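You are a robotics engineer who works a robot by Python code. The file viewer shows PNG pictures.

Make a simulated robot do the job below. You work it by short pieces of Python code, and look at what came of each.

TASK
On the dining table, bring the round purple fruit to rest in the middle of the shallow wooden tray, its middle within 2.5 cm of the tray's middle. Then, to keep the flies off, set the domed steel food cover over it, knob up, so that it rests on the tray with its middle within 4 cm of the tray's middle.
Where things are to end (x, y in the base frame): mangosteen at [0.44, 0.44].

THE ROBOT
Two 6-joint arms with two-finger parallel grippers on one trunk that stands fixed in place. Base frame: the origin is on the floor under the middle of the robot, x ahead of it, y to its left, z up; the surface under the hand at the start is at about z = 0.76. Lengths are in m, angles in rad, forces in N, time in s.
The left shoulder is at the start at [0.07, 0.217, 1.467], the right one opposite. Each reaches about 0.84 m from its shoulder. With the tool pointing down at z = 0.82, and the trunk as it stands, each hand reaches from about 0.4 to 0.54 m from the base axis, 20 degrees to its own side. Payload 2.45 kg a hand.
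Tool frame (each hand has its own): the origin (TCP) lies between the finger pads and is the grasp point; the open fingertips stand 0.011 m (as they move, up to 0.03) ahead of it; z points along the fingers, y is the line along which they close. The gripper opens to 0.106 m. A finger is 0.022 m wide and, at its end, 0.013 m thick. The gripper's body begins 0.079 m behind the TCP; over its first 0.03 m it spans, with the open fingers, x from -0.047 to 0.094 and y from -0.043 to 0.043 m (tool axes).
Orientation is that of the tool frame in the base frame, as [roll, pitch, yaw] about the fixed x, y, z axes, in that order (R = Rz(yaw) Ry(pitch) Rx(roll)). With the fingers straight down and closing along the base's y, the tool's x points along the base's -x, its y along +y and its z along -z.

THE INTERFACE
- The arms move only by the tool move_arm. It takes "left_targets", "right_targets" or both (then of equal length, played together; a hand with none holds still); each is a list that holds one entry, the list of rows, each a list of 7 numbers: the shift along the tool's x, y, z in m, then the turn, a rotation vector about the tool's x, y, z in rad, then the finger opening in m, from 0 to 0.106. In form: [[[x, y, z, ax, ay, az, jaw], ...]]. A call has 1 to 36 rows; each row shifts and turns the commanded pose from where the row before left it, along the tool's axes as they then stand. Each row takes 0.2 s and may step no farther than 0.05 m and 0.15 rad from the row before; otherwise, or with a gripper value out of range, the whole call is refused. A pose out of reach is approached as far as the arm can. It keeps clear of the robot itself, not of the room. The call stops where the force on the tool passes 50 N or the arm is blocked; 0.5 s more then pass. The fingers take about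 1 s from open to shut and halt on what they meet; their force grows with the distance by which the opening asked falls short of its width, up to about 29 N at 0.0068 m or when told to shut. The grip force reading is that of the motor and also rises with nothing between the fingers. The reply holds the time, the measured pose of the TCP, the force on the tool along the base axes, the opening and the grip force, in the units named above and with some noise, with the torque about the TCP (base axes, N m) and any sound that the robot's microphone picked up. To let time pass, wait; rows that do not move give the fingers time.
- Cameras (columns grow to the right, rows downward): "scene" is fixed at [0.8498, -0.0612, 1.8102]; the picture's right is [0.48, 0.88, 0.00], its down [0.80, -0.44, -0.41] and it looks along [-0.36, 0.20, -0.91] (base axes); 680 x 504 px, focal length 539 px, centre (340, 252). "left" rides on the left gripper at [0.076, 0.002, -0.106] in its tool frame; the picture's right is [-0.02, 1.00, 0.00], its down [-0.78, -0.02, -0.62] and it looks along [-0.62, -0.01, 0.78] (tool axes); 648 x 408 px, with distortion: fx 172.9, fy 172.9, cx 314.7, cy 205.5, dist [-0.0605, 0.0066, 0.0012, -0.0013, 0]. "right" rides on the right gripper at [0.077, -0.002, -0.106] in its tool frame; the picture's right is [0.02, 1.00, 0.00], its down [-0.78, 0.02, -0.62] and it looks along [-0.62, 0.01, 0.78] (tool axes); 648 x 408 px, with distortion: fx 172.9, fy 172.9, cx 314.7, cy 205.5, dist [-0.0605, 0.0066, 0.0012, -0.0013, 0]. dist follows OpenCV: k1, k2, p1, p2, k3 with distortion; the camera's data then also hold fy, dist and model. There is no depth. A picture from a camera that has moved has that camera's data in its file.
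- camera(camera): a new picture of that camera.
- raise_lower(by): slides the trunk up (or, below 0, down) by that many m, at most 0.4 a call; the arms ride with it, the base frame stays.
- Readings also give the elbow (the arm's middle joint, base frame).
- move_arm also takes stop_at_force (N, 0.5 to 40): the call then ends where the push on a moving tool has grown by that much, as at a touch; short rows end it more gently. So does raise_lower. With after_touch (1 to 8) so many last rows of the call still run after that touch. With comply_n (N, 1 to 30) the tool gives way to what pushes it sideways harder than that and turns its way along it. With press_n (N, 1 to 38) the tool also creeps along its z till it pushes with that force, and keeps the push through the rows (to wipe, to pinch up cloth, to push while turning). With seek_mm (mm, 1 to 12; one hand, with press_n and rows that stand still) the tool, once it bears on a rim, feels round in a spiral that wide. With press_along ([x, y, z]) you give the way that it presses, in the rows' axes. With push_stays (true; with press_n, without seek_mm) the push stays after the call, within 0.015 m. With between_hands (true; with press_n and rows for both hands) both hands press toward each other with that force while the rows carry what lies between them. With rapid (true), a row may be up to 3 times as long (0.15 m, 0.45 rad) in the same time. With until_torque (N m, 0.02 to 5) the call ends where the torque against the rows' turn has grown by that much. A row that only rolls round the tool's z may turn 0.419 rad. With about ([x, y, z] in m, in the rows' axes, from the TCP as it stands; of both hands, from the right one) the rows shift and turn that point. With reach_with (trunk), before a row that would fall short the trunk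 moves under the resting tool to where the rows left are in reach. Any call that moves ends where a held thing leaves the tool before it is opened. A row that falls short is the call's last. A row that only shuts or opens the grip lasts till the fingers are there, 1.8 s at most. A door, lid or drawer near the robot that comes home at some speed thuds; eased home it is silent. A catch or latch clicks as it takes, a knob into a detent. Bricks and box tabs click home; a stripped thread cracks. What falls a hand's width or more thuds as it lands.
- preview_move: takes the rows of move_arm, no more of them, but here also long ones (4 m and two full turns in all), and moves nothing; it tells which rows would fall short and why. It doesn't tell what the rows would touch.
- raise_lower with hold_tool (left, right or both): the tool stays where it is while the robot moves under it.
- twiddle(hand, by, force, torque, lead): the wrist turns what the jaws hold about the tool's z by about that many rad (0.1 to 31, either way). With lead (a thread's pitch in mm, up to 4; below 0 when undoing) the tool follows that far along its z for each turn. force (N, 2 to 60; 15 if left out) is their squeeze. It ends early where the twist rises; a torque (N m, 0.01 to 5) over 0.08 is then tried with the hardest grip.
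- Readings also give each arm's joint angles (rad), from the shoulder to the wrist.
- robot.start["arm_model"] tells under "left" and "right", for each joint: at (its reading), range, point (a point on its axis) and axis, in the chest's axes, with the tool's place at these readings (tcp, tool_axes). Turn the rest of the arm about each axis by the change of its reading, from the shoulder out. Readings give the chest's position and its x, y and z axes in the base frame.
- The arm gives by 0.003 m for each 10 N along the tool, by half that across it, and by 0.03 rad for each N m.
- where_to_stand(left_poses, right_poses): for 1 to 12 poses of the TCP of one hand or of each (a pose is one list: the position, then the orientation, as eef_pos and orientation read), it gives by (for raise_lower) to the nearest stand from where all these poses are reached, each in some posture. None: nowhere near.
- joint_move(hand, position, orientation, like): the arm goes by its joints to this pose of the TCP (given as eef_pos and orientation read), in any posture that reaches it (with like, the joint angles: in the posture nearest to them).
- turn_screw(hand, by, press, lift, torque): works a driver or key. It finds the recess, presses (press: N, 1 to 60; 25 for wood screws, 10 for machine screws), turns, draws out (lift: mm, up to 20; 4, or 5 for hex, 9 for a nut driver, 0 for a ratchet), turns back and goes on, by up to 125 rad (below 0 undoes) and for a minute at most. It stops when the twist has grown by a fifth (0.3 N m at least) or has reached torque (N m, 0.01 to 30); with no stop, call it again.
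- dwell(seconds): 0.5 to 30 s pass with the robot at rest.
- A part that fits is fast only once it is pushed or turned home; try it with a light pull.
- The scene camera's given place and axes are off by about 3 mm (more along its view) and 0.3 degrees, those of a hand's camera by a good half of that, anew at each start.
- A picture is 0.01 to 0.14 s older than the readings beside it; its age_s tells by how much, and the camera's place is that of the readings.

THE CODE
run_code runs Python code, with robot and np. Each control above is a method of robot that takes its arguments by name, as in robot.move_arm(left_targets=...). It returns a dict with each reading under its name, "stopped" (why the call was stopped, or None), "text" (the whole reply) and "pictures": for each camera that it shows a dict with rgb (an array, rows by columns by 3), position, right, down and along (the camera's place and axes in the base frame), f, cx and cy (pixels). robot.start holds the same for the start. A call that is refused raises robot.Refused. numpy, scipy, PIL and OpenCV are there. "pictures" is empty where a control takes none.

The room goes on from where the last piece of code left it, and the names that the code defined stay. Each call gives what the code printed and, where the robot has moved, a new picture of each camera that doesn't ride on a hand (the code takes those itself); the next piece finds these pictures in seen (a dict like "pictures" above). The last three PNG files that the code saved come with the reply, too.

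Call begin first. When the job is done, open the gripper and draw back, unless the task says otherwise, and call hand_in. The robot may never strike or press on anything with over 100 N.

Request:
begin()

```text
The code runs in /workdir/runs/start0.
clock: 0.0
left_eef_pos: [0.3103, 0.4703, 0.9887]
left_orientation: [-3.141, -0.002, 3.141]
left_contact_force: [-0.1, 0.0, 0.9]
left_ft_torque: [-0.02, -0.02, -0.01]
left_width: 0.1058
left_finger_force: 0.0
left_joint angles: [-0.717, 1.419, 0.0, 1.789, 1.241, -0.904, 0.276]
left_elbow: [0.0625, 0.5123, 1.4172]
right_eef_pos: [0.531, -0.2166, 1.026]
right_orientation: [-3.139, -0.003, 3.142]
right_contact_force: [-0.2, 0.9, -0.6]
right_ft_torque: [0.0, 0.01, -0.02]
right_width: 0.1059
right_finger_force: 0.1
right_joint angles: [0.38, 0.0, 0.0, 1.412, 0.0, -1.792, 0.0]
right_elbow: [0.2075, -0.2154, 1.2032]
trunk travel left (down, up): [-0.94, 0.0]
chest position: [0.0033, 0.0019, 1.4671]
chest axes: [[1.0, 0.0, -0.0023], [0.0, 1.0, -0.0013], [0.0023, 0.0013, 1.0]]
at 0 s; pictures: scene
```

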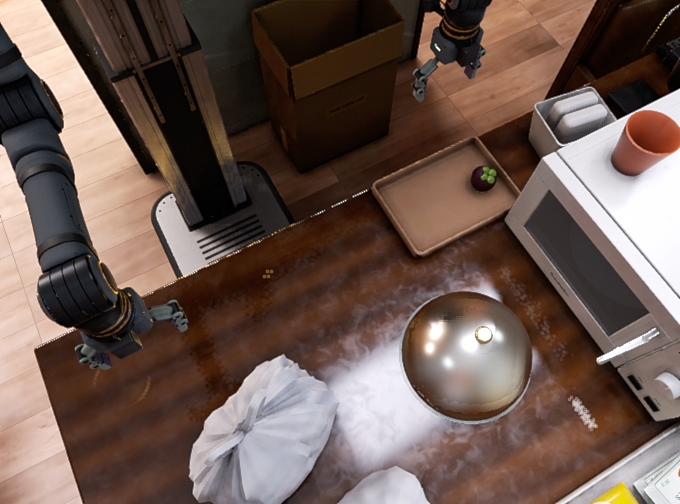

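```python
from PIL import Image
import json
print(robot.start.keys())
for k,v in robot.start.items():
    if k not in('pictures','text'): print(k,v)
for c in ['scene','left','right']:
    r=robot.camera(camera=c)
    p=r['pictures'][c]
    print(c,{k:v for k,v in p.items() if k!='rgb'})
    im=Image.fromarray(p['rgb']); im=im.resize((im.width*2,im.height*2),Image.LANCZOS); im.save(f'{c}.png')
```

```text
dict_keys(['stopped', 'text', 'clock', 'left_eef_pos', 'left_orientation', 'left_contact_force', 'left_ft_torque', 'left_width', 'left_finger_force', 'left_joint angles', 'left_elbow', 'right_eef_pos', 'right_orientation', 'right_contact_force', 'right_ft_torque', 'right_width', 'right_finger_force', 'right_joint angles', 'right_elbow', 'trunk travel left (down, up)', 'chest position', 'chest axes', 'pictures', 'arm_model'])
stopped None
clock 0.0
left_eef_pos [0.3103, 0.4703, 0.9887]
left_orientation [-3.141, -0.002, 3.141]
left_contact_force [-0.1, 0.0, 0.9]
left_ft_torque [-0.02, -0.02, -0.01]
left_width 0.1058
left_finger_force 0.0
left_joint angles [-0.717, 1.419, 0.0, 1.789, 1.241, -0.904, 0.276]
left_elbow [0.0625, 0.5123, 1.4172]
right_eef_pos [0.531, -0.2166, 1.026]
right_orientation [-3.139, -0.003, 3.142]
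right_contact_force [-0.2, 0.9, -0.6]
right_ft_torque [0.0, 0.01, -0.02]
right_width 0.1059
right_finger_force 0.1
right_joint angles [0.38, 0.0, 0.0, 1.412, 0.0, -1.792, 0.0]
right_elbow [0.2075, -0.2154, 1.2032]
trunk travel left (down, up) [-0.94, 0.0]
chest position [0.0033, 0.0019, 1.4671]
chest axes [[1.0, 0.0, -0.0023], [0.0, 1.0, -0.0013], [0.0023, 0.0013, 1.0]]
arm_model {'left': {'at': [-0.7175, 1.41895, 0.0, 1.78984, 1.24163, -0.90478, 0.27629], 'range': [[-1.15192, 2.96706], [-0.40143, 2.56563], [0.0, 0.0], [0.03491, 2.51327], [-2.86234, 2.86234], [-2.00713, 0.95993], [-3.00197, 3.00197]], 'point': [[0.0666, 0.1458, 0.0008], [0.0666, 0.2148, 0.0009], [0.0578, 0.3031, -0.0092], [0.0594, 0.509, -0.0521], [0.1397, 0.5155, -0.1231], [0.306, 0.4686, -0.2581], [0.3061, 0.4687, -0.3131]], 'axis': [[0.0, -1.0, -0.0013], [0.755, 0.0008, -0.6558], [0.0, 0.0, 0.0], [-0.6482, -0.1503, -0.7465], [-0.7585, 0.2139, 0.6156], [-0.2731, -0.962, -0.0022], [-0.0033, -0.0013, 1.0]], 'slides': [False, False, False, False, False, False, False], 'tcp': [0.3067, 0.4689, -0.4751], 'tool_axes': [[-1.0, 0.0003, -0.0033], [0.0003, 1.0, 0.0013], [0.0033, 0.0013, -1.0]]}, 'right': {'at': [0.38118, 0.00052, 0.0, 1.41232, 0.00052, -1.79228, -0.00017], 'range': [[-1.15192, 2.96706], [-0.40143, 2.56563], [0.0, 0.0], [0.03491, 2.51327], [-2.86234, 2.86234], [-2.00713, 0.95993], [-3.00197, 3.00197]], 'point': [[0.0666, -0.1495, 0.0004], [0.0666, -0.2186, 0.0003], [0.1, -0.2185, -0.0825], [0.2054, -0.2184, -0.2646], [0.3126, -0.2184, -0.2704], [0.5263, -0.2185, -0.2215], [0.5265, -0.2184, -0.2765]], 'axis': [[0.0, -1.0, -0.0013], [-0.9274, 0.0005, -0.3742], [0.0, 0.0, 0.0], [-0.0002, -1.0, -0.0008], [0.9748, -0.0004, 0.2232], [0.0, -1.0, -0.0014], [0.0036, 0.0014, -1.0]], 'slides': [False, False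, False, False, False, False, False], 'tcp': [0.527, -0.2182, -0.4385], 'tool_axes': [[-1.0, 0.0, -0.0036], [-0.0001, 1.0, 0.0014], [0.0036, 0.0014, -1.0]]}}
scene {'position': array([ 0.8498, -0.0612,  1.8102]), 'right': array([0.4784, 0.8781, 0.    ]), 'down': array([ 0.8006, -0.4362, -0.4109]), 'along': array([-0.3609,  0.1966, -0.9117]), 'f': 538.8, 'cx': 340.0, 'cy': 252.0, 'age_s': 0.023}
left {'position': array([0.235 , 0.4734, 1.0947]), 'right': array([ 0.0213,  0.9998, -0.0012]), 'down': array([ 0.7838, -0.016 ,  0.6207]), 'along': array([ 0.6206, -0.0142, -0.784 ]), 'f': 172.9, 'cx': 314.7, 'cy': 205.5, 'fy': 172.9, 'dist': array([-0.0605,  0.0066,  0.0012, -0.0013,  0.    ]), 'model': 'radial', 'age_s': 0.023}
right {'position': array([ 0.4555, -0.2184,  1.1322]), 'right': array([-0.0213,  0.9998, -0.0013]), 'down': array([0.7842, 0.0175, 0.6203]), 'along': array([ 0.6202,  0.0121, -0.7844]), 'f': 172.9, 'cx': 314.7, 'cy': 205.5, 'fy': 172.9, 'dist': array([-0.0605,  0.0066,  0.0012, -0.0013,  0.    ]), 'model': 'radial', 'age_s': 0.022}
at 0 s; pictures: scene.png, left.png, right.png
```

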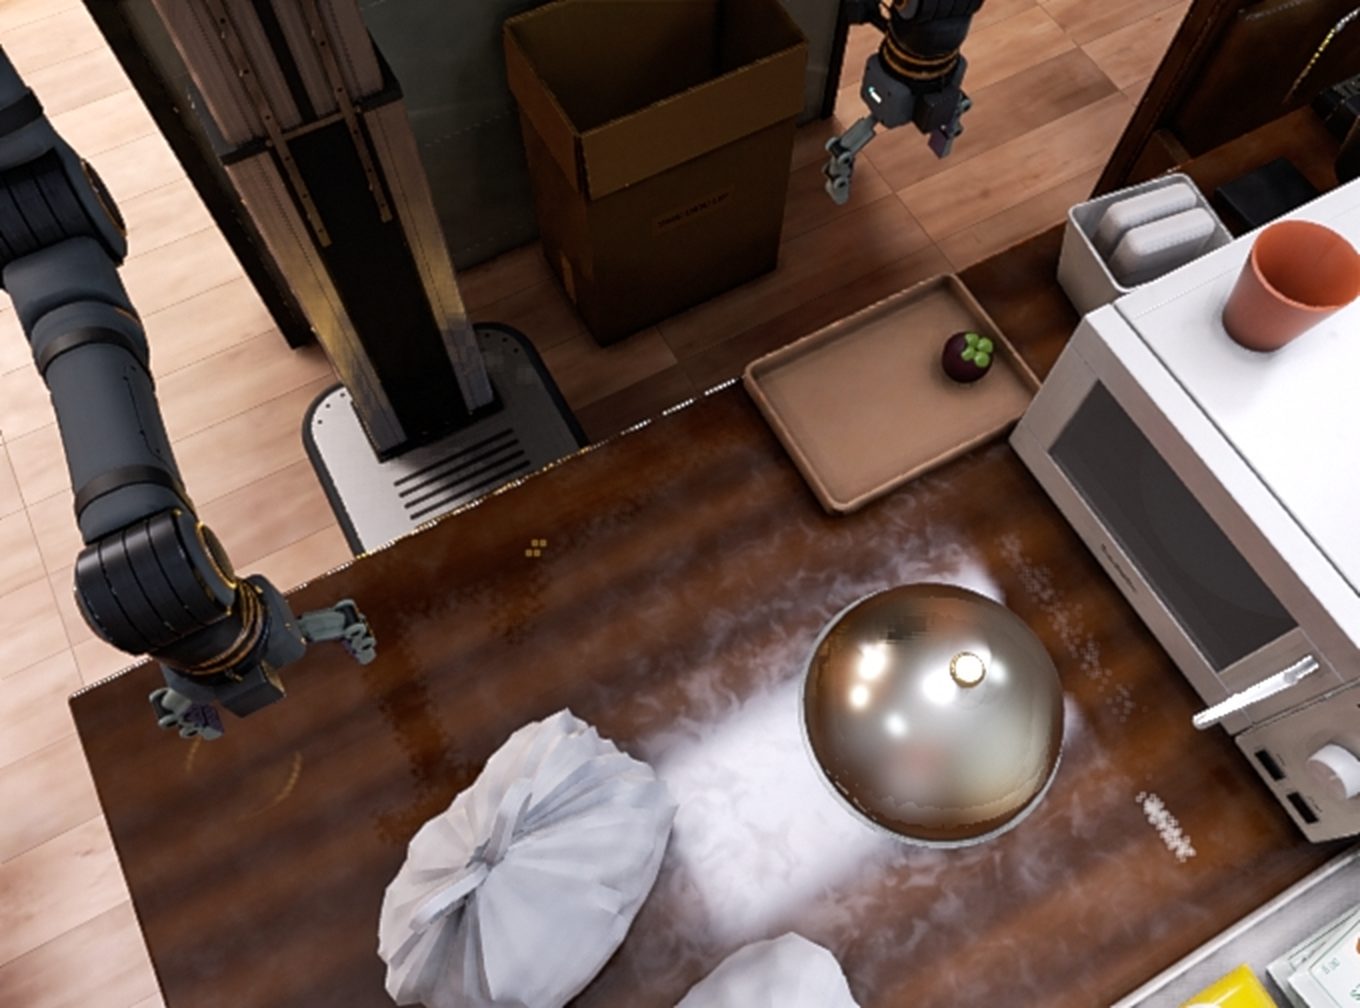

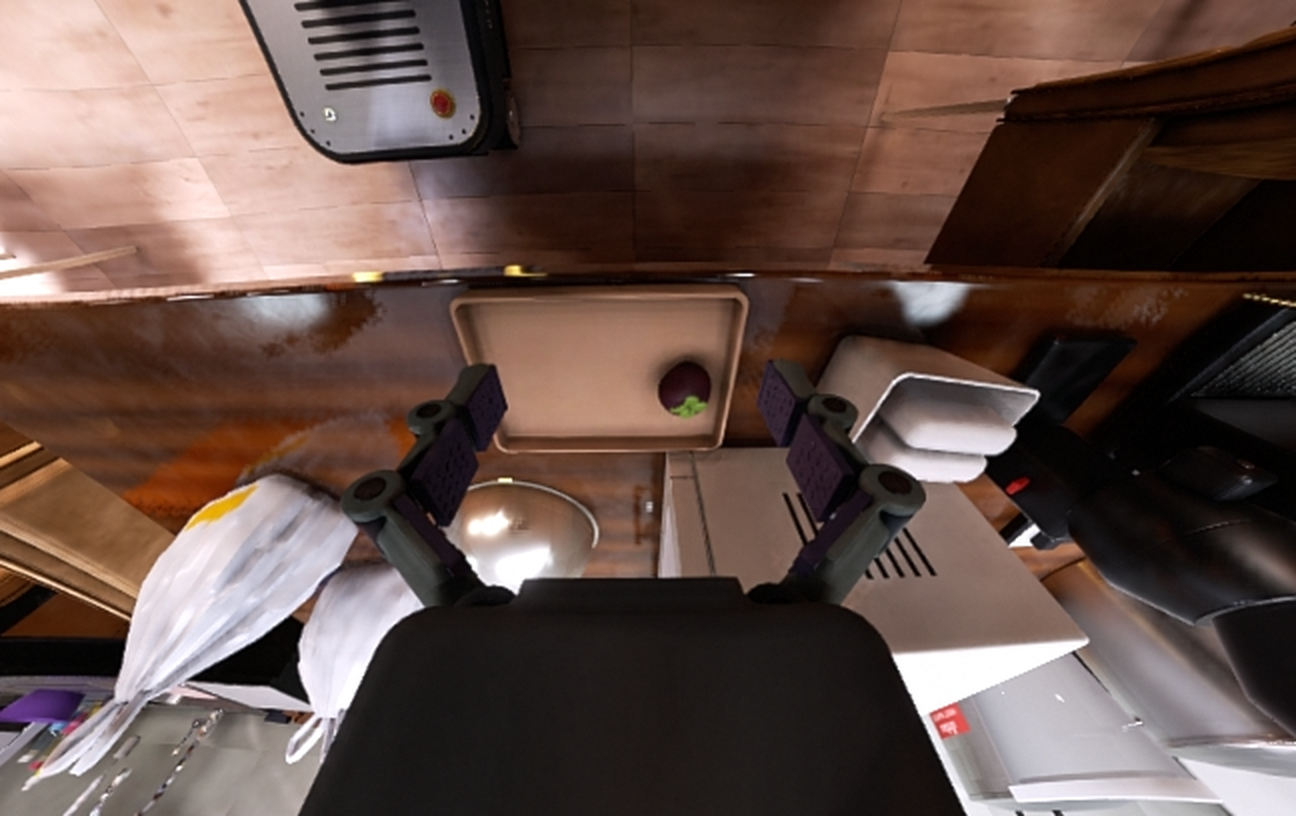

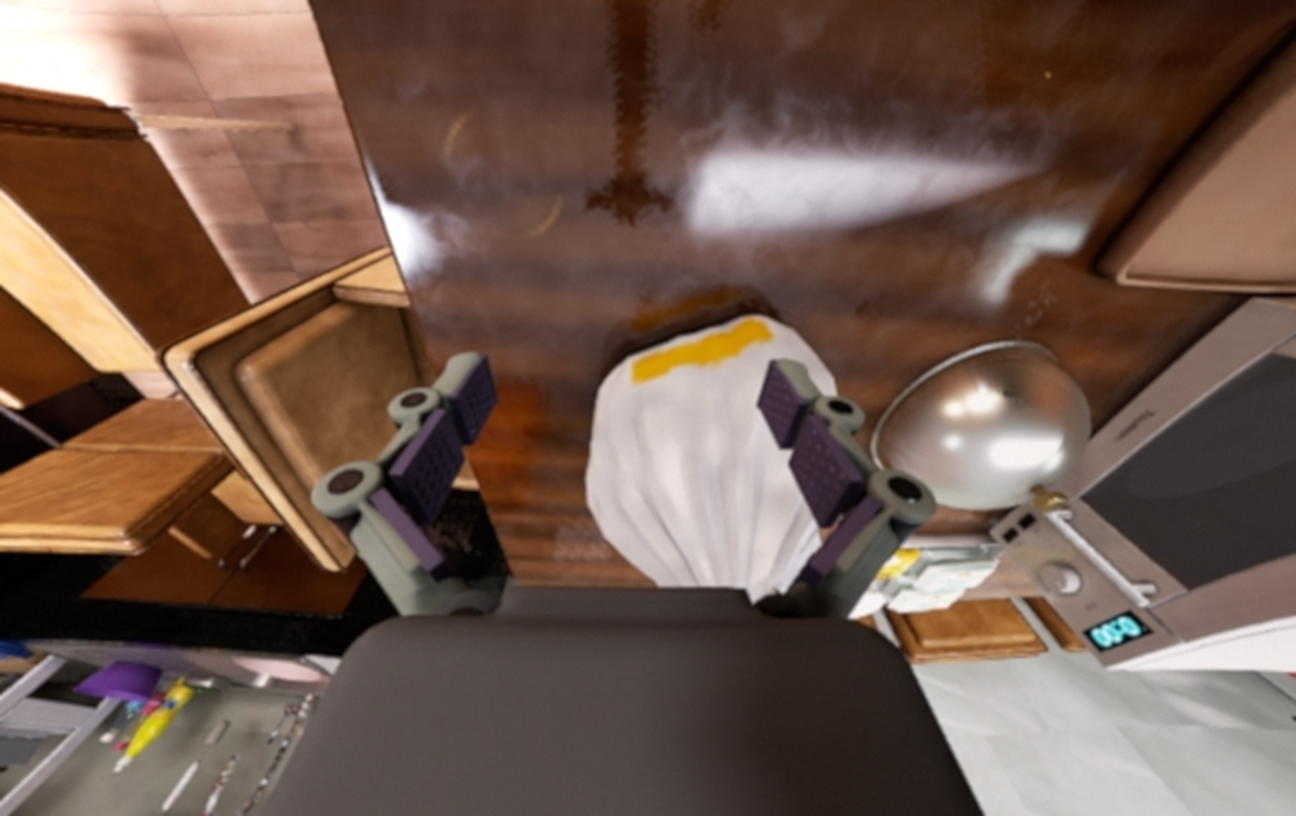

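```python
import cv2
from scipy.spatial.transform import Rotation as Rot
def ray(p,u,v):
    if 'dist' in p:
        K=np.array([[p['f'],0,p['cx']],[0,p['fy'],p['cy']],[0,0,1]])
        xy=cv2.undistortPointsIter(np.array([[[u,v]]],float),K,np.array(p['dist']),None,None,(3,100,1e-9))[0,0]
    else: xy=[(u-p['cx'])/p['f'],(v-p['cy'])/p['f']]
    d=xy[0]*np.array(p['right'])+xy[1]*np.array(p['down'])+np.array(p['along'])
    return np.array(p['position']),d/np.linalg.norm(d)
def atz(p,u,v,z):
    o,d=ray(p,u,v); return o+d*(z-o[2])/d[2]
def proj(p,X):
    X=np.atleast_2d(X)-np.array(p['position'])
    c=np.stack([X@p['right'],X@p['down'],X@p['along']],1)
    K=np.array([[p['f'],0,p['cx']],[0,p.get('fy',p['f']),p['cy']],[0,0,1]])
    return cv2.projectPoints(c,np.zeros(3),np.zeros(3),K,np.array(p.get('dist',np.zeros(5)),float))[0][:,0]
def tri(*rs):
    A=np.zeros((3,3));b=np.zeros(3)
    for o,d in rs:
        M=np.eye(3)-np.outer(d,d);A+=M;b+=M@o
    X=np.linalg.solve(A,b)
    return X.round(4),[round(float(np.linalg.norm(np.cross(X-o,d))),4) for o,d in rs]
def cam(c): return robot.camera(camera=c)['pictures'][c]
def crop(p,box,s,name):
    im=Image.fromarray(p['rgb']).crop(box); im.resize((im.width*s,im.height*s),Image.BICUBIC).save(name)
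S0,L0,R0=cam('scene'),cam('left'),cam('right')
print('fruit',tri(ray(S0,483,178.5),ray(L0,342.3,193.5)))
print('knob',tri(ray(S0,483.5,334.5),ray(R0,525,250)))
print('corner near-right',tri(ray(S0,372,184),ray(L0,226,148)))
print('corner near-left',tri(ray(S0,476,137),ray(L0,372,144)))
print('corner far-right',tri(ray(S0,417,254),ray(L0,250,225),ray(R0,560,140)))
print('micro bottom corner',tri(ray(S0,505,221),ray(L0,333,226)))
crop(S0,(350,110,560,290),6,'a.png');crop(S0,(380,270,560,440),6,'b.png');crop(L0,(200,120,400,300),6,'c.png')
```

```text
fruit (array([0.4418, 0.5244, 0.7917]), [0.003, 0.003])
knob (array([0.7482, 0.2735, 0.9116]), [0.0008, 0.0008])
corner near-right (array([0.3376, 0.3041, 0.7861]), [0.0054, 0.0054])
corner near-left (array([0.3397, 0.5734, 0.7876]), [0.0, 0.0])
corner far-right (array([0.5312, 0.3016, 0.7926]), [0.0069, 0.0053, 0.0028])
micro bottom corner (array([0.5486, 0.5103, 0.7815]), [0.0029, 0.0029])
at 0 s; pictures: a.png, b.png, c.png
```

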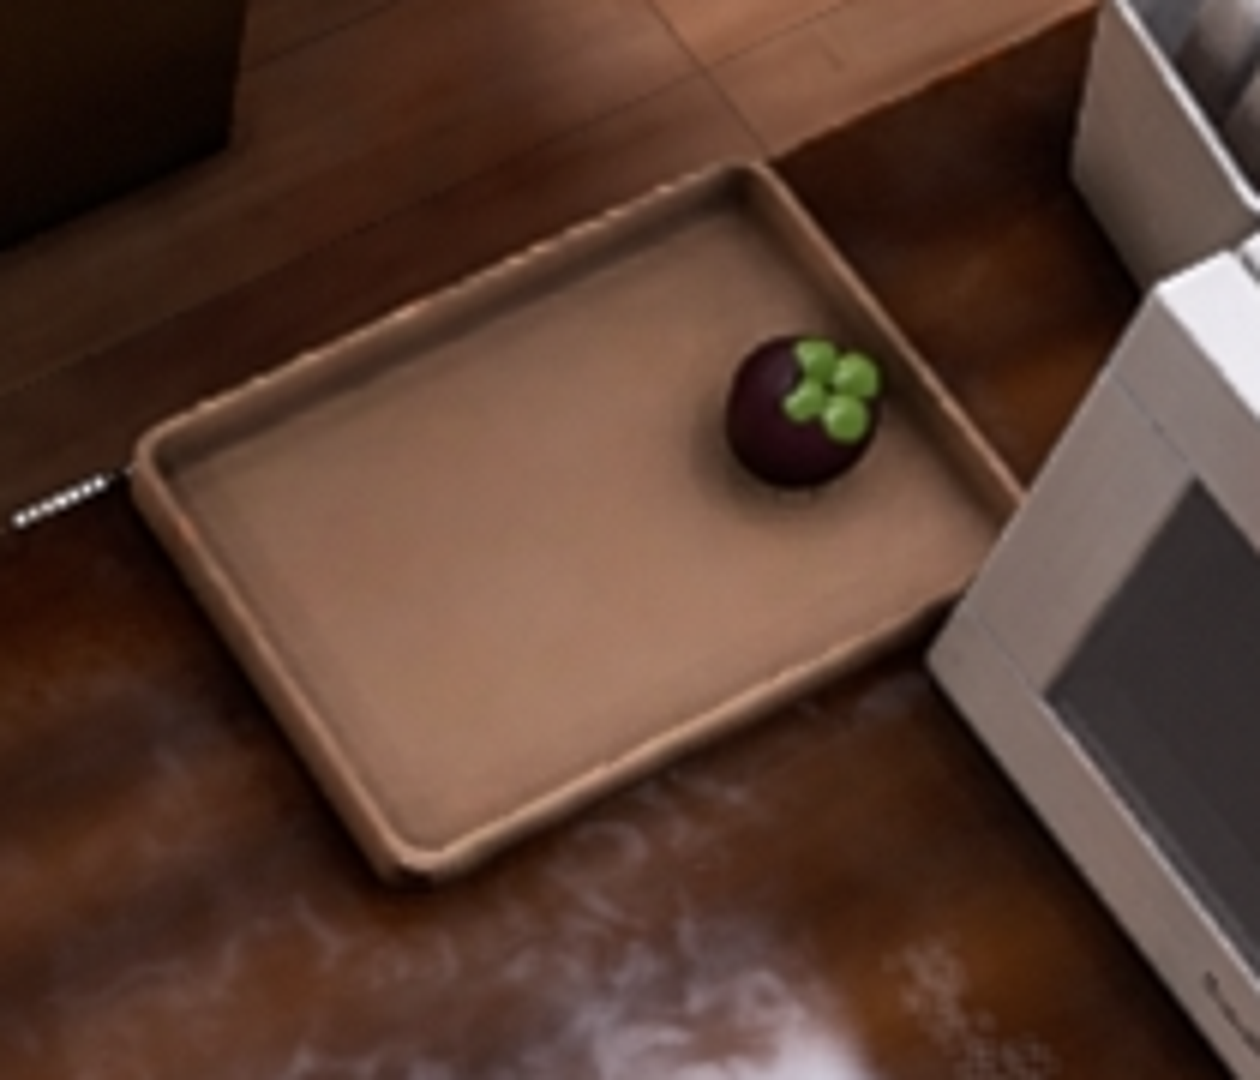

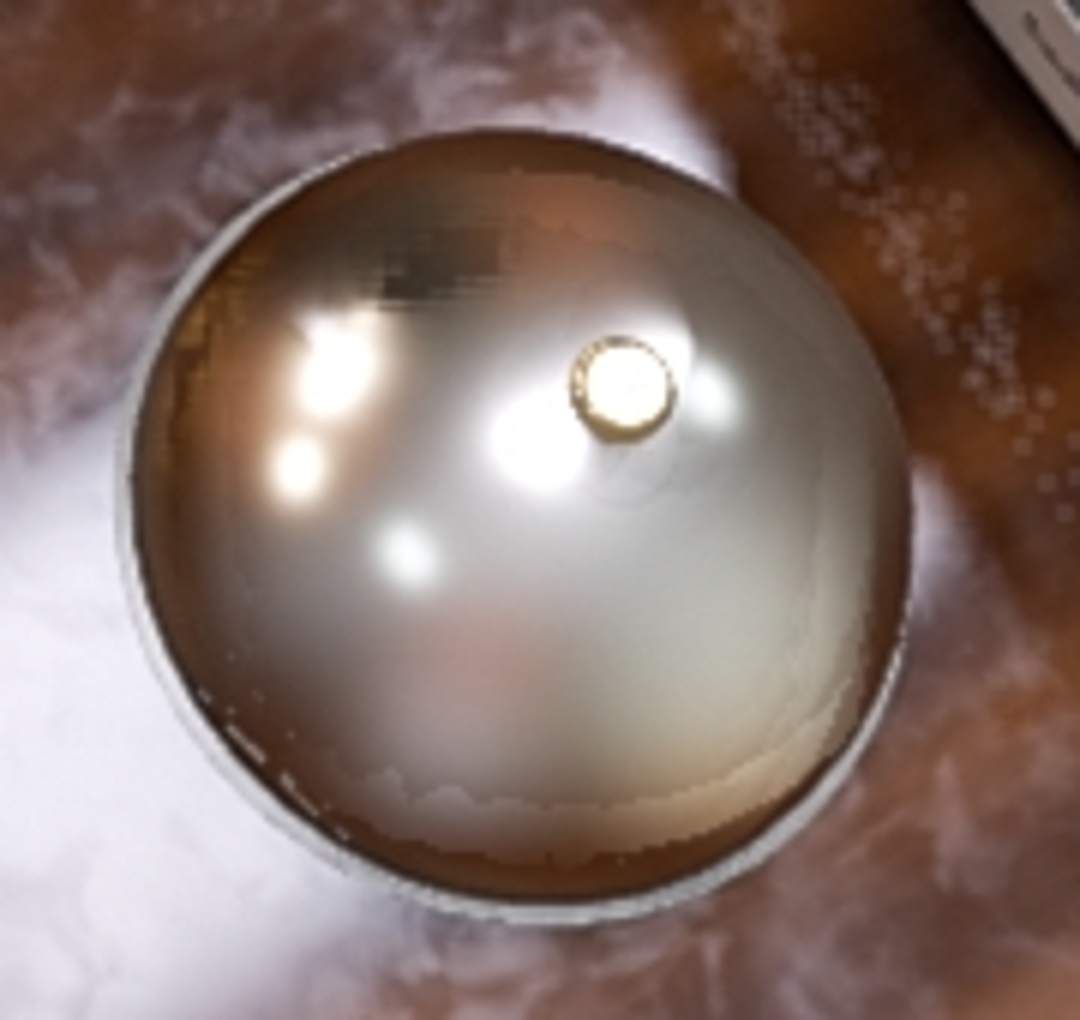

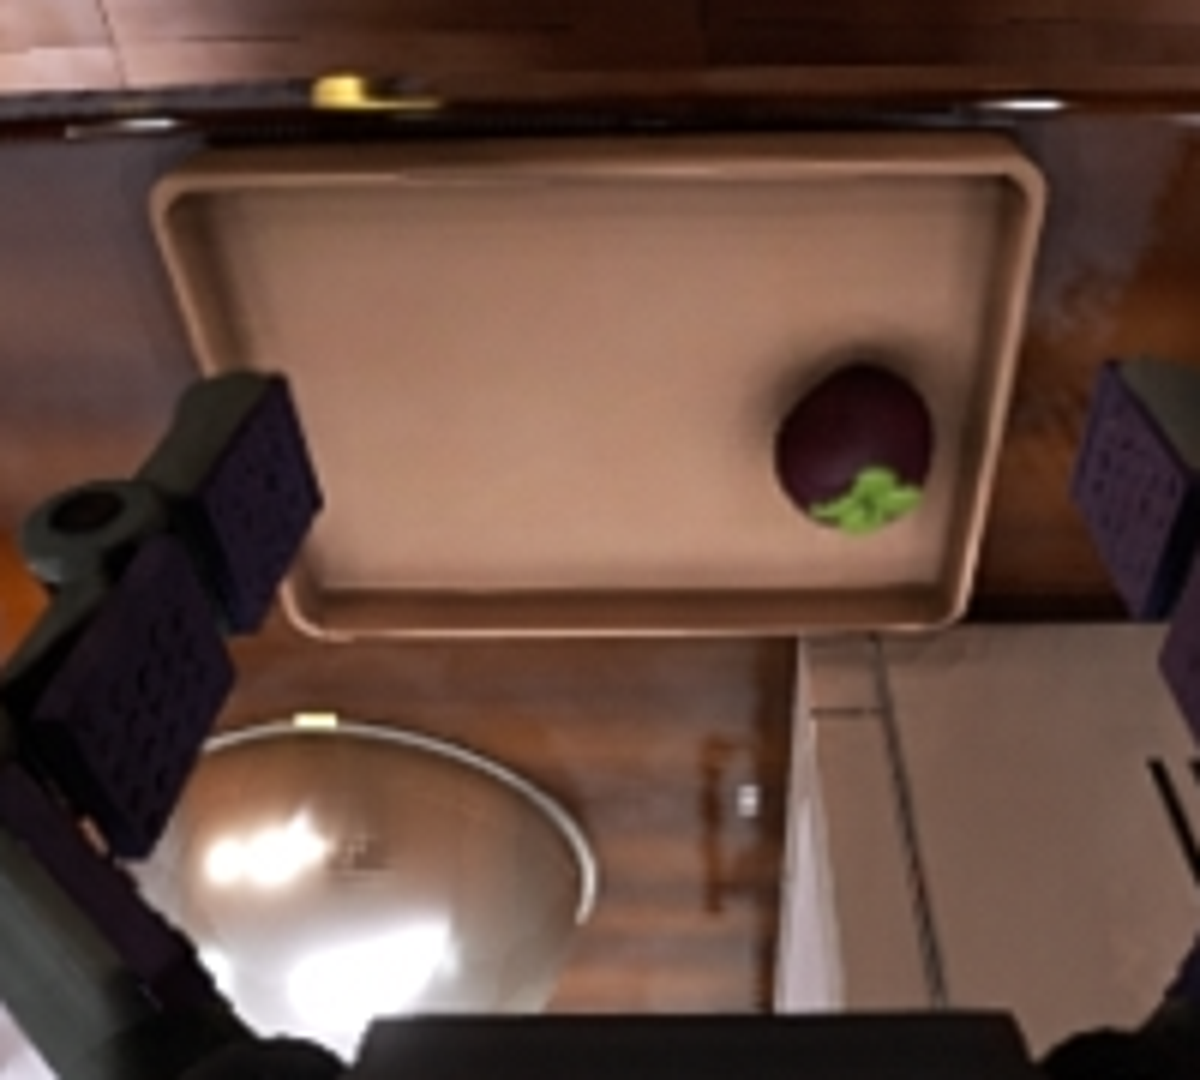

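```python
from scipy.optimize import least_squares
def fitc(P):
    P=np.array(P)[:,:2]
    r=least_squares(lambda q:np.linalg.norm(P-q[:2],axis=1)-q[2],[*P.mean(0),.1]); return r.x.round(4),np.abs(r.fun).max().round(4)
sp=[(115,480),(150,640),(250,790),(400,895),(560,926),(700,900),(840,790),(905,660),(160,310),(260,200),(340,155)]
lp=[(200,742),(300,722),(400,728),(500,765),(570,815),(598,875)]
for z in (0.755,0.76,0.765,0.77):
    print(z,fitc([atz(S0,380+u/6-.5,270+v/6-.5,z) for u,v in sp]),fitc([atz(L0,200+u/6-.5,120+v/6-.5,z) for u,v in lp]))
# microwave top corner
print(tri(ray(S0,543,158.5),ray(R0,640,335)))
for z in (0.95,1.0,1.02,1.04,1.06,1.08): print(z,atz(S0,543,158.5,z).round(3))
for z in (0.76,0.77,0.78):print(z,atz(S0,505,220,z).round(3),atz(L0,333.5,226,z).round(3),atz(L0,390,224,z).round(3),atz(S0,656,420,z).round(3))
print('table edge',atz(S0,300,221,.76),atz(S0,35,348,.76),atz(L0,320,139,.76))
for z in (0.78,0.785,0.79,0.795):
  print(z)
  for u,v in [(165,195),(500,178),(900,168),(1035,185),(1005,350),(965,590),(900,630),(600,632),(330,636),(290,600),(200,340)]: print('  ',atz(L0,200+u/6-.5,120+v/6-.5,z).round(3)[:2],end='')
  print()
  for u,v in [(145,450),(400,320),(740,165),(900,345),(1020,500),(900,625),(650,755),(430,865),(280,670)]: print('  ',atz(S0,350+u/6-.5,110+v/6-.5,z).round(3)[:2],end='')
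  print()
crop(R0,(420,150,648,350),5,'a.png')
```

```text
0.755 (array([0.7453, 0.2787, 0.1319]), np.float64(0.0013)) (array([0.763 , 0.2753, 0.1324]), np.float64(0.0012))
0.76 (array([0.7458, 0.2771, 0.1312]), np.float64(0.0013)) (array([0.7552, 0.2782, 0.1304]), np.float64(0.0011))
0.765 (array([0.7463, 0.2755, 0.1306]), np.float64(0.0013)) (array([0.7475, 0.2811, 0.1285]), np.float64(0.0011))
0.77 (array([0.7468, 0.2739, 0.13  ]), np.float64(0.0013)) (array([0.7397, 0.284 , 0.1266]), np.float64(0.0011))
(array([0.6796, 0.3418, 1.1301]), [0.0983, 0.0983])
0.95 [0.523 0.556 0.95 ]
1.0 [0.542 0.52  1.   ]
1.02 [0.549 0.506 1.02 ]
1.04 [0.557 0.492 1.04 ]
1.06 [0.565 0.477 1.06 ]
1.08 [0.572 0.463 1.08 ]
0.76 [0.54 0.52 0.76] [0.572 0.517 0.76 ] [0.568 0.672 0.76 ] [1.021 0.52  0.76 ]
0.77 [0.543 0.515 0.77 ] [0.562 0.516 0.77 ] [0.559 0.666 0.77 ] [1.019 0.515 0.77 ]
0.78 [0.546 0.509 0.78 ] [0.552 0.515 0.78 ] [0.549 0.66  0.78 ] [1.018 0.509 0.78 ]
table edge [0.32653381 0.12388263 0.76      ] [ 0.32831735 -0.46445741  0.76      ] [0.33834833 0.48096615 0.76      ]
0.78
   [0.351 0.304]   [0.349 0.411]   [0.349 0.535]   [0.354 0.578]   [0.413 0.578]   [0.525 0.58 ]   [0.548 0.555]   [0.546 0.428]   [0.547 0.311]   [0.525 0.299]   [0.403 0.3  ]
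   [0.333 0.305]   [0.33  0.419]   [0.332 0.572]   [0.429 0.578]   [0.506 0.577]   [0.527 0.508]   [0.528 0.4  ]   [0.527 0.308]   [0.436 0.302]
0.785
   [0.349 0.307]   [0.348 0.412]   [0.347 0.534]   [0.352 0.576]   [0.41  0.576]   [0.521 0.578]   [0.543 0.554]   [0.541 0.428]   [0.542 0.314]   [0.521 0.302]   [0.4   0.302]
   [0.336 0.304]   [0.332 0.416]   [0.335 0.569]   [0.431 0.575]   [0.507 0.574]   [0.529 0.505]   [0.529 0.397]   [0.528 0.307]   [0.438 0.3  ]
0.79
   [0.347 0.31 ]   [0.346 0.413]   [0.345 0.533]   [0.351 0.575]   [0.407 0.574]   [0.516 0.576]   [0.538 0.553]   [0.536 0.429]   [0.537 0.316]   [0.516 0.305]   [0.398 0.305]
   [0.338 0.302]   [0.335 0.414]   [0.337 0.566]   [0.433 0.572]   [0.509 0.571]   [0.53  0.502]   [0.531 0.395]   [0.53  0.305]   [0.44  0.298]
0.795
   [0.346 0.312]   [0.344 0.414]   [0.343 0.532]   [0.349 0.573]   [0.405 0.573]   [0.511 0.575]   [0.533 0.551]   [0.531 0.43 ]   [0.532 0.319]   [0.511 0.308]   [0.395 0.308]
   [0.341 0.3  ]   [0.337 0.412]   [0.34  0.562]   [0.436 0.569]   [0.511 0.568]   [0.532 0.5  ]   [0.532 0.393]   [0.531 0.303]   [0.442 0.297]
at 0 s; pictures: a.png
```

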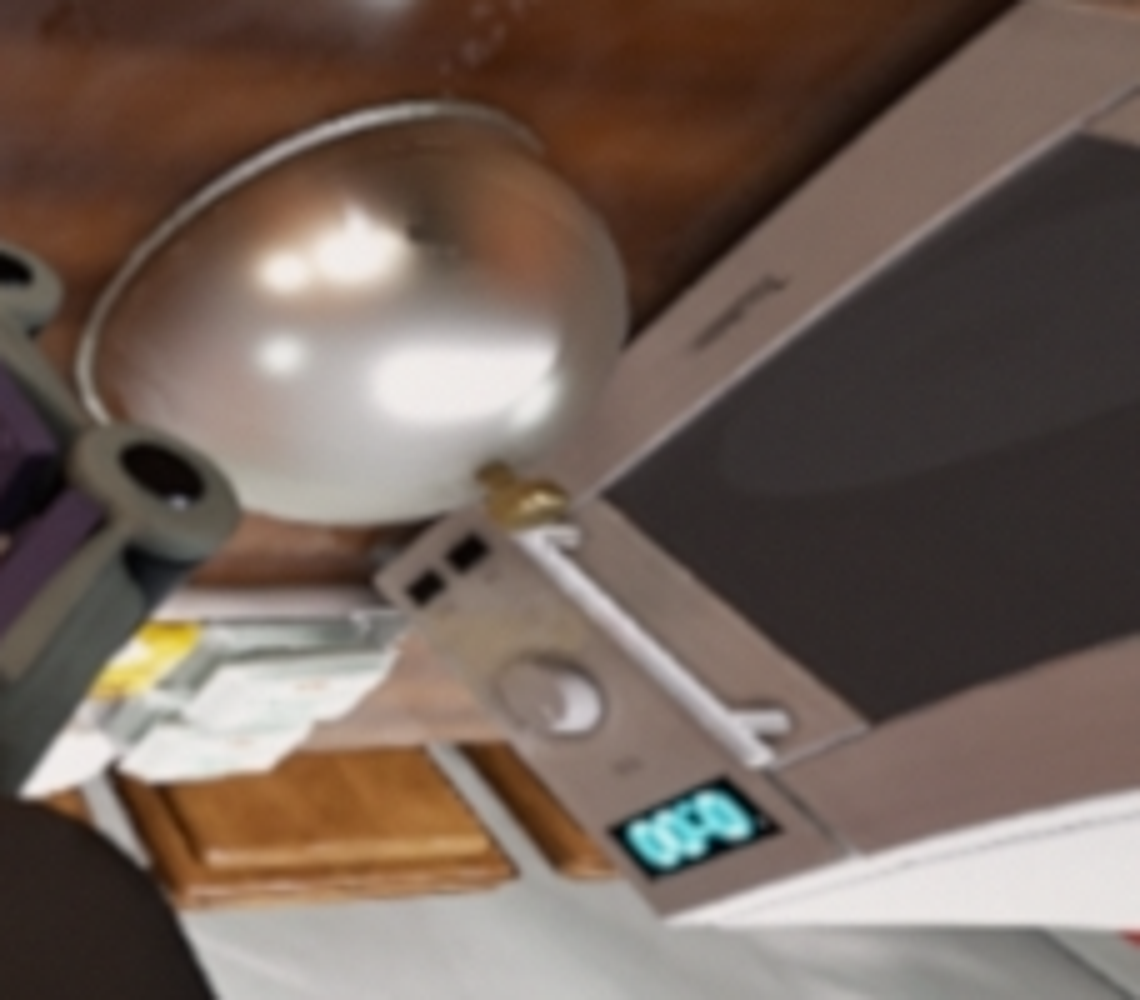

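```python
def Rm(yaw=0,tilt=0):
    # tool down, camera toward the robot; tilt: fingers lean forward; yaw about base z (deg)
    R0_=np.array([[-1,0,0],[0,1,0],[0,0,-1.]])
    return Rot.from_euler('z',yaw,degrees=True).as_matrix()@Rot.from_euler('y',-tilt,degrees=True).as_matrix()@R0_
def pose(p,R): return [float(x) for x in p]+[float(x) for x in Rot.from_matrix(R).as_euler('xyz')]
print(Rm(0,30).round(2))
def wts(ps):
    r=robot.where_to_stand(left_poses=ps); return r['text']
print('fruit',wts([pose((.44,.524,.79),Rm(90)),pose((.44,.44,.79),Rm(90)),pose((.44,.524,.95),Rm(90))]))
for t in (0,10,20,30,40,50,60):
    print(t,wts([pose((.748,.276,.91),Rm(5,t)),pose((.748,.276,1.0),Rm(5,t))]),'|',wts([pose((.748,.276,.91),Rm(5,t)),pose((.748,.276,1.0),Rm(5,t)),pose((.433,.425,.94),Rm(20,t)),pose((.433,.425,1.04),Rm(20,t))]))
```

```text
[[-0.87  0.    0.5 ]
 [ 0.    1.    0.  ]
 [-0.5   0.   -0.87]]
fruit by: -0.3
0 by: None | by: None
10 by: None | by: None
20 by: None | by: None
30 by: -0.3 | by: None
40 by: -0.3 | by: None
50 by: -0.4 | by: None
60 by: -0.4 | by: None
at 0 s; pictures: scene
```

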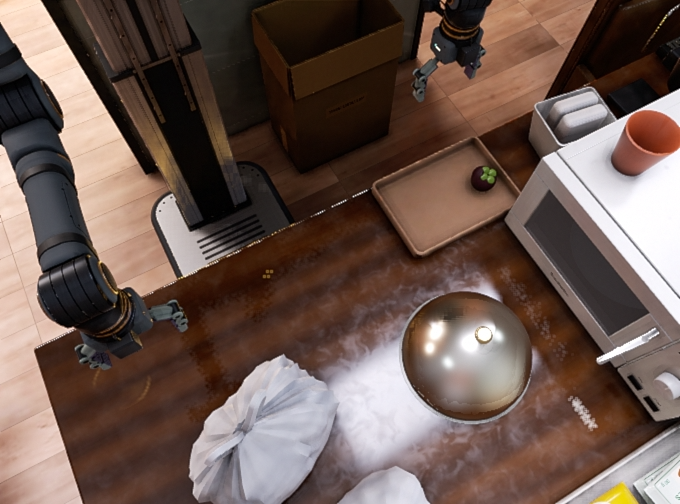

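```python
AM=robot.start['arm_model']
CH0=np.array(robot.start['chest position']); CHA=np.array(robot.start['chest axes']).T
def fk(q,side='left',dz=0,full=False):
    m=AM[side]; R=np.eye(3); t=np.zeros(3); pts=[]
    for i in range(7):
        a=np.array(m['axis'][i]);p=np.array(m['point'][i])
        pts.append(R@p+t)
        if np.linalg.norm(a)<.5: continue
        Ri=Rot.from_rotvec(a/np.linalg.norm(a)*(q[i]-m['at'][i])).as_matrix()
        t=R@(p-Ri@p)+t; R=R@Ri
    P=R@np.array(m['tcp'])+t; Rt=R@np.array(m['tool_axes']).T
    c=CH0+[0,0,dz]
    if full: return np.array([CHA@x+c for x in pts+[P]])
    return CHA@P+c,CHA@Rt
IDX=[0,1,3,4,5,6]
def ik(p,R,q0,side='left',dz=0):
    rg=np.array(AM[side]['range'])[IDX]
    def full(x):
        q=np.zeros(7);q[IDX]=x;return q
    def f(x):
        P,Rt=fk(full(x),side,dz)
        return np.r_[P-p,0.2*Rot.from_matrix(Rt@R.T).as_rotvec()]
    r=least_squares(f,np.clip(np.array(q0)[IDX],rg[:,0]+1e-4,rg[:,1]-1e-4),bounds=(rg[:,0],rg[:,1]),max_nfev=60)
    return full(r.x),np.linalg.norm(r.fun),np.minimum(r.x-rg[:,0],rg[:,1]-r.x).min()
qL=robot.start['left_joint angles'];qR=robot.start['right_joint angles']
print(fk(qL),fk(qR,'right'))
np.set_printoptions(precision=3,suppress=True,linewidth=160)
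for dz in (-.1,-.15,-.2,-.25,-.3):
  for p in [(.44,.524,.79),(.44,.44,.79),(.44,.524,.93),(.44,.44,.93)]:
    q,e,m=ik(np.array(p),Rm(90),qL,dz=dz); print(dz,p,q,round(e,4),round(m,2),fk(q,dz=dz,full=True)[3])
```

```text
(array([0.30931769, 0.47063504, 0.99076113]), array([[-1.00000551e+00,  3.88943420e-04,  2.25825743e-03],
       [ 3.83578234e-04,  1.00000130e+00,  8.47913378e-04],
       [-2.25832040e-03,  8.47794717e-04, -1.00000687e+00]])) (array([ 0.52877683, -0.21667894,  1.02702701]), array([[-1.00000912e+00, -5.23045779e-06,  7.99523241e-05],
       [ 8.67455749e-05,  1.00000183e+00,  7.56484599e-05],
       [-7.99455249e-05,  7.60075117e-05, -1.00001094e+00]]))
-0.1 (0.44, 0.524, 0.79) [ 0.359  0.581  0.     0.72   0.583 -1.206  1.113] 0.0 0.69 [0.185 0.38  1.145]
-0.1 (0.44, 0.44, 0.79) [ 0.181  0.487  0.     1.076  0.496 -1.313  1.339] 0.0 0.69 [0.146 0.356 1.114]
-0.1 (0.44, 0.524, 0.93) [ 0.151  0.843  0.     1.303  0.83  -1.542  1.372] 0.0 0.47 [0.129 0.439 1.176]
-0.1 (0.44, 0.44, 0.93) [ 0.08   0.73   0.     1.547  0.729 -1.633  1.555] 0.0 0.37 [0.117 0.415 1.149]
-0.15 (0.44, 0.524, 0.79) [ 0.242  0.667  0.     1.     0.662 -1.359  1.222] 0.0 0.65 [0.155 0.401 1.098]
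-0.15 (0.44, 0.44, 0.79) [ 0.12   0.565  0.     1.284  0.565 -1.447  1.418] 0.0 0.56 [0.129 0.376 1.071]
-0.15 (0.44, 0.524, 0.93) [ 0.137  0.95   0.     1.413  0.938 -1.615  1.442] 0.0 0.39 [0.123 0.459 1.15 ]
-0.15 (0.44, 0.44, 0.93) [ 0.09   0.833  0.     1.649  0.839 -1.713  1.629] 0.0 0.29 [0.117 0.437 1.121]
-0.2 (0.44, 0.524, 0.79) [ 0.18   0.761  0.     1.188  0.751 -1.47   1.309] 0.0 0.54 [0.137 0.422 1.061]
-0.2 (0.44, 0.44, 0.79) [ 0.088  0.652  0.     1.444  0.649 -1.558  1.494] 0.0 0.45 [0.12  0.397 1.035]
-0.2 (0.44, 0.524, 0.93) [-0.776  2.084  0.     1.491  2.148 -0.836  1.478] 0.0 0.38 [0.193 0.476 1.351]
-0.2 (0.44, 0.44, 0.93) [ 0.122  0.935  0.     1.725  0.956 -1.783  1.697] 0.0 0.22 [0.121 0.456 1.096]
-0.25 (0.44, 0.524, 0.79) [ 0.147  0.864  0.     1.327  0.851 -1.558  1.386] 0.0 0.45 [0.127 0.443 1.031]
-0.25 (0.44, 0.44, 0.79) [ 0.081  0.75   0.     1.57   0.75  -1.65   1.57 ] 0.0 0.36 [0.117 0.419 1.003]
-0.25 (0.44, 0.524, 0.93) [-0.56   1.99   0.     1.542  2.006 -1.022  1.54 ] 0.0 0.58 [0.159 0.488 1.304]
-0.25 (0.44, 0.44, 0.93) [-0.558  2.118  0.     1.774  1.993 -0.918  1.79 ] 0.0 0.45 [0.177 0.471 1.333]
-0.3 (0.44, 0.524, 0.79) [ 0.137  0.972  0.     1.431  0.961 -1.628  1.455] 0.0 0.38 [0.122 0.462 1.005]
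-0.3 (0.44, 0.44, 0.79) [ 0.094  0.854  0.     1.667  0.863 -1.728  1.644] 0.0 0.28 [0.118 0.441 0.976]
-0.3 (0.44, 0.524, 0.93) [-0.375  1.934  0.     1.566  1.935 -1.197  1.566] 0.0 0.63 [0.136 0.495 1.255]
-0.3 (0.44, 0.44, 0.93) [-0.388  2.067  0.     1.798  1.971 -1.084  1.796] 0.0 0.5 [0.151 0.478 1.288]
at 0 s; pictures: none, as the robot has not moved
```

```python
qa=[0.3,0.6,0,1.0,0.6,-1.3,0.0]
for t in (25,30,35,40,45):
  for dz in (-.2,-.3,-.35,-.4):
    out=[]
    for p,y in [((.748,.276,.91),5),((.748,.276,.98),5),((.6,.28,.99),10),((.45,.3,.99),15),((.433,.425,.99),30),((.433,.425,.935),30)]:
        best=None
        for q0 in ([0.9,0.1,0,.4,0.1,-1.3,0.0],qa,[0.1,1.0,0,1.8,1.,-1.6,0.0],[-.4,1.5,0,1.8,1.5,-1.,0.0]):
            q,e,m=ik(np.array(p),Rm(y,t),q0,dz=dz)
            s=m-50*e
            if best is None or s>best[0]:best=(s,q,e,m)
        out.append(f'{best[2]:.3f}/{best[3]:.2f}')
    print(t,dz,out)
```

```text
25 -0.2 ['0.000/0.49', '0.000/0.50', '0.000/0.24', '0.000/0.18', '0.018/0.37', '0.006/0.40']
25 -0.3 ['0.000/0.50', '0.000/0.45', '0.000/0.00', '0.000/0.10', '0.024/0.36', '0.024/0.36']
25 -0.35 ['0.000/0.48', '0.000/0.38', '0.021/0.00', '0.000/0.05', '0.019/0.37', '0.024/0.36']
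25 -0.4 ['0.000/0.40', '0.000/0.33', '0.040/0.00', '0.003/0.00', '0.010/0.28', '0.020/0.37']
30 -0.2 ['0.000/0.49', '0.000/0.50', '0.000/0.32', '0.000/0.16', '0.023/0.32', '0.010/0.36']
30 -0.3 ['0.000/0.50', '0.000/0.48', '0.000/0.07', '0.000/0.11', '0.030/0.31', '0.029/0.30']
30 -0.35 ['0.000/0.50', '0.000/0.40', '0.007/0.00', '0.000/0.13', '0.026/0.32', '0.030/0.30']
30 -0.4 ['0.000/0.43', '0.000/0.34', '0.027/0.00', '0.000/0.02', '0.017/0.30', '0.027/0.32']
35 -0.2 ['0.000/0.49', '0.000/0.50', '0.000/0.41', '0.000/0.12', '0.026/0.27', '0.011/0.33']
35 -0.3 ['0.000/0.50', '0.000/0.51', '0.000/0.15', '0.000/0.06', '0.036/0.25', '0.033/0.25']
35 -0.35 ['0.000/0.51', '0.000/0.44', '0.000/0.03', '0.000/0.07', '0.032/0.27', '0.036/0.25']
35 -0.4 ['0.000/0.47', '0.000/0.37', '0.013/0.00', '0.000/0.10', '0.024/0.30', '0.033/0.26']
40 -0.2 ['0.000/0.50', '0.000/0.50', '0.000/0.51', '0.000/0.09', '0.028/0.23', '0.011/0.29']
40 -0.3 ['0.000/0.51', '0.000/0.51', '0.000/0.24', '0.000/0.00', '0.040/0.19', '0.036/0.20']
40 -0.35 ['0.000/0.51', '0.000/0.50', '0.000/0.11', '0.000/0.01', '0.038/0.21', '0.040/0.19']
40 -0.4 ['0.000/0.51', '0.000/0.42', '0.000/0.00', '0.000/0.06', '0.031/0.24', '0.038/0.21']
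45 -0.2 ['0.000/0.50', '0.000/0.51', '0.000/0.58', '0.000/0.06', '0.028/0.20', '0.010/0.27']
45 -0.3 ['0.000/0.51', '0.000/0.51', '0.000/0.33', '0.010/0.00', '0.043/0.14', '0.037/0.16']
45 -0.35 ['0.000/0.51', '0.000/0.51', '0.000/0.20', '0.009/0.00', '0.042/0.16', '0.043/0.14']
45 -0.4 ['0.000/0.51', '0.000/0.48', '0.000/0.08', '0.001/0.00', '0.037/0.19', '0.043/0.15']
at 0 s; pictures: none, as the robot has not moved
```

```python
def best_ik(p,R,dz):
    best=None
    for q0 in ([0.9,0.1,0,.4,0.1,-1.3,0.0],qa,[0.1,1.0,0,1.8,1.,-1.6,0.0]):
        q,e,m=ik(np.array(p),R,q0,dz=dz)
        s=m-500*e
        if best is None or s>best[0]:best=(s,q,e,m)
    return best[1:]
for t in (20,25,30):
  for dz in (-.15,-.2,-.25):
    q,e,m=best_ik((.748,.276,.905),Rm(5,t),dz); print('tilt',t,'dz',dz,'grasp',q,round(e,4),round(m,2))
    for y in (45,60,75):
      for z in (.935,.99):
        q,e,m=best_ik((.433,.425,z),Rm(y,t),dz); print('    ',y,z,q,round(e,4),round(m,2))
```

```text
tilt 20 dz -0.15 grasp [ 1.129  0.083  0.     0.191  0.035 -0.927  0.004] 0.0143 0.16
     45 0.935 [-0.178  0.912  0.     1.978  0.583 -1.489  1.106] 0.0 0.52
     45 0.99 [-0.173  1.157  0.     2.067  0.796 -1.494  1.243] 0.0 0.45
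     60 0.935 [-0.089  0.768  0.     1.945  0.442 -1.652  1.264] 0.0 0.35
     60 0.99 [-0.046  0.925  0.     2.033  0.61  -1.735  1.353] 0.0 0.27
     75 0.935 [-0.005  0.657  0.     1.893  0.325 -1.783  1.428] 0.0 0.22
     75 0.99 [ 0.051  0.769  0.     1.98   0.458 -1.901  1.484] 0.0 0.11
tilt 20 dz -0.2 grasp [ 1.213  0.085  0.     0.191  0.029 -1.046  0.003] 0.003 0.16
     45 0.935 [-0.173  1.131  0.     2.06   0.774 -1.497  1.23 ] 0.0 0.45
     45 0.99 [-0.232  1.571  0.     2.118  1.096 -1.311  1.426] 0.0009 0.4
     60 0.935 [-0.051  0.911  0.     2.027  0.594 -1.729  1.345] 0.0 0.28
     60 0.99 [ 0.017  1.068  0.     2.087  0.775 -1.79   1.425] 0.0 0.22
     75 0.935 [ 0.045  0.759  0.     1.974  0.446 -1.891  1.479] 0.0 0.12
     75 0.99 [ 0.13   0.859  0.     2.033  0.58  -2.001  1.528] 0.0 0.01
tilt 20 dz -0.25 grasp [ 1.14   0.089  0.     0.485  0.034 -1.277  0.009] 0.0 0.45
     45 0.935 [-0.248  1.571  0.     2.116  1.087 -1.296  1.431] 0.0002 0.4
     45 0.99 [-0.074  1.571  0.     2.129  1.19  -1.456  1.379] 0.0056 0.38
     60 0.935 [ 0.009  1.054  0.     2.082  0.759 -1.784  1.419] 0.0 0.22
     60 0.99 [ 0.116  1.168  0.     2.113  0.915 -1.856  1.461] 0.0 0.15
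     75 0.935 [ 0.121  0.851  0.     2.029  0.569 -1.991  1.525] 0.0 0.02
     75 0.99 [ 0.184  1.031  0.     2.082  0.799 -2.007  1.623] 0.0071 0.0
tilt 25 dz -0.15 grasp [ 1.116  0.082  0.     0.191  0.035 -0.861  0.005] 0.0035 0.16
     45 0.935 [-0.227  0.9    0.     2.024  0.474 -1.449  1.148] 0.0 0.49
     45 0.99 [-0.232  1.181  0.     2.118  0.699 -1.449  1.314] 0.0 0.4
     60 0.935 [-0.118  0.719  0.     1.983  0.306 -1.641  1.263] 0.0 0.37
     60 0.99 [-0.074  0.878  0.     2.076  0.473 -1.739  1.349] 0.0 0.27
     75 0.935 [-0.019  0.588  0.     1.918  0.166 -1.786  1.397] 0.0 0.22
     75 0.99 [ 0.039  0.693  0.     2.01   0.288 -1.919  1.438] 0.0 0.09
tilt 25 dz -0.2 grasp [ 1.     0.088  0.     0.567  0.041 -1.132  0.015] 0.0 0.49
     45 0.935 [-0.23   1.149  0.     2.111  0.675 -1.455  1.296] 0.0 0.4
     45 0.99 [-0.263  1.571  0.     2.168  0.975 -1.314  1.508] 0.0032 0.35
     60 0.935 [-0.079  0.863  0.     2.069  0.457 -1.731  1.341] 0.0 0.28
     60 0.99 [-0.01   1.028  0.     2.134  0.645 -1.803  1.428] 0.0 0.2
     75 0.935 [ 0.032  0.684  0.     2.003  0.277 -1.908  1.434] 0.0 0.1
     75 0.99 [ 0.104  0.811  0.     2.074  0.439 -2.007  1.497] 0.0027 0.0
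tilt 25 dz -0.25 grasp [ 0.994  0.092  0.     0.731  0.043 -1.291  0.018] 0.0 0.49
     45 0.935 [-0.279  1.571  0.     2.166  0.964 -1.299  1.513] 0.0024 0.35
     45 0.99 [-0.1    1.571  0.     2.183  1.081 -1.456  1.449] 0.0087 0.33
     60 0.935 [-0.018  1.013  0.     2.129  0.628 -1.798  1.421] 0.0 0.21
     60 0.99 [ 0.088  1.144  0.     2.165  0.801 -1.867  1.473] 0.0 0.14
     75 0.935 [ 0.101  0.789  0.     2.067  0.412 -2.007  1.483] 0.0015 0.0
     75 0.99 [ 0.15   1.016  0.     2.131  0.695 -2.007  1.619] 0.0109 0.0
tilt 30 dz -0.15 grasp [ 0.927  0.084  0.     0.515  0.042 -0.92   0.017] 0.0 0.48
     45 0.935 [-0.271  0.871  0.     2.061  0.349 -1.416  1.178] 0.0 0.45
     45 0.99 [-0.281  1.176  0.     2.162  0.579 -1.428  1.369] 0.0 0.35
     60 0.935 [-0.146  0.658  0.     2.012  0.16  -1.623  1.251] 0.0 0.38
     60 0.99 [-0.101  0.814  0.     2.111  0.321 -1.741  1.328] 0.0 0.27
     75 0.935 [-0.034  0.514  0.     1.935  0.003 -1.776  1.36 ] 0.0 0.23
     75 0.99 [ 0.025  0.61   0.     2.032  0.109 -1.922  1.379] 0.0 0.09
tilt 30 dz -0.2 grasp [ 0.879  0.09   0.     0.755  0.046 -1.113  0.024] 0.0 0.49
     45 0.935 [-0.278  1.14   0.     2.154  0.553 -1.434  1.347] 0.0 0.36
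     45 0.99 [-0.301  1.571  0.     2.215  0.847 -1.321  1.59 ] 0.0045 0.3
     60 0.935 [-0.106  0.799  0.     2.103  0.305 -1.731  1.32 ] 0.0 0.28
     60 0.99 [-0.035  0.967  0.     2.175  0.494 -1.821  1.408] 0.0 0.19
     75 0.935 [ 0.018  0.601  0.     2.025  0.099 -1.909  1.377] 0.0 0.1
     75 0.99 [ 0.077  0.746  0.     2.108  0.274 -2.007  1.444] 0.0052 0.0
tilt 30 dz -0.25 grasp [ 0.892  0.095  0.     0.887  0.047 -1.257  0.027] 0.0 0.5
     45 0.935 [-0.317  1.571  0.     2.212  0.835 -1.306  1.597] 0.0036 0.3
     45 0.99 [-0.133  1.571  0.     2.234  0.965 -1.46   1.521] 0.0107 0.28
     60 0.935 [-0.043  0.952  0.     2.17   0.476 -1.814  1.4  ] 0.0 0.19
     60 0.99 [ 0.062  1.095  0.     2.212  0.662 -1.89   1.463] 0.0 0.12
     75 0.935 [ 0.077  0.72   0.     2.099  0.243 -2.007  1.427] 0.0037 0.0
     75 0.99 [ 0.114  0.992  0.     2.175  0.579 -2.007  1.603] 0.0149 0.0
at 0 s; pictures: none, as the robot has not moved
```

```python
ST=dict(robot.start)
def upd(r):
    for k,v in r.items():
        if k not in('pictures',): ST[k]=v
    return r
def cur(side='left'):
    return np.array(ST[side+'_eef_pos']),Rot.from_euler('xyz',ST[side+'_orientation']).as_matrix()
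JAW={'left':.106,'right':.106}
def rows_to(wps,side='left',jaw=None,step=.025,astep=.1,ease=True):
    P,R=cur(side); jaw=JAW[side] if jaw is None else jaw
    rows=[]
    for p,Rt in wps:
        p=np.array(p,float); Rt=R if Rt is None else Rt
        rv=Rot.from_matrix(R.T@Rt).as_rotvec()
        n=max(1,int(np.ceil(max(np.linalg.norm(p-P)/step,np.linalg.norm(rv)/astep))))
        w=np.ones(n)
        if ease and n>=2: w=np.r_[.5,np.ones(n-1),.5] 
        s=np.cumsum(w)/w.sum(); P0,R0_=P.copy(),R.copy()
        for si in s:
            Pn=P0+(p-P0)*si; Rn=R0_@Rot.from_rotvec(rv*si).as_matrix()
            rows.append([float(x) for x in np.r_[R.T@(Pn-P),Rot.from_matrix(R.T@Rn).as_rotvec(),jaw]])
            P,R=Pn,Rn
    return rows
def show(side='left'):
    P,R=cur(side)
    print(side,'t',ST['clock'],'stop',ST['stopped'],'P',P.round(4).tolist(),'z-axis',R[:,2].round(3),'y-axis',R[:,1].round(3),'F',ST[side+'_contact_force'],'T',ST[side+'_ft_torque'],'w',ST[side+'_width'],'gf',ST[side+'_finger_force'],'q',ST[side+'_joint angles'],'chest z',ST['chest position'][2])
def go(wps,side='left',jaw=None,step=.025,astep=.1,ease=True,pre=False,**kw):
    rows=rows_to(wps,side,jaw,step,astep,ease)
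    if pre:
        print(len(rows),robot.preview_move(**{side+'_targets':[rows]})['text']); return
    if jaw is not None: JAW[side]=jaw
    r=upd(robot.move_arm(**{side+'_targets':[rows]},**kw)); show(side); return r
def grip(w,side='left',n=1):
    JAW[side]=w
    r=upd(robot.move_arm(**{side+'_targets':[[[0,0,0,0,0,0,w]]*n]})); show(side); return r
print(ik(np.array([.45,-.24,1.06]),Rm(0),qR,'right'))
go([((.45,-.24,1.06),Rm(0))],'right',pre=True)
go([((.41,.46,1.0),Rm(30)),((.42,.47,1.08),Rm(90))],pre=True)
```

```text
(array([ 0.144,  0.096,  0.   ,  1.828,  0.103, -1.971,  0.026]), np.float64(1.297065345755059e-10), np.float64(0.03641734514549344))
5 every row is in reach
19 every row is in reach
at 0 s; pictures: scene
```

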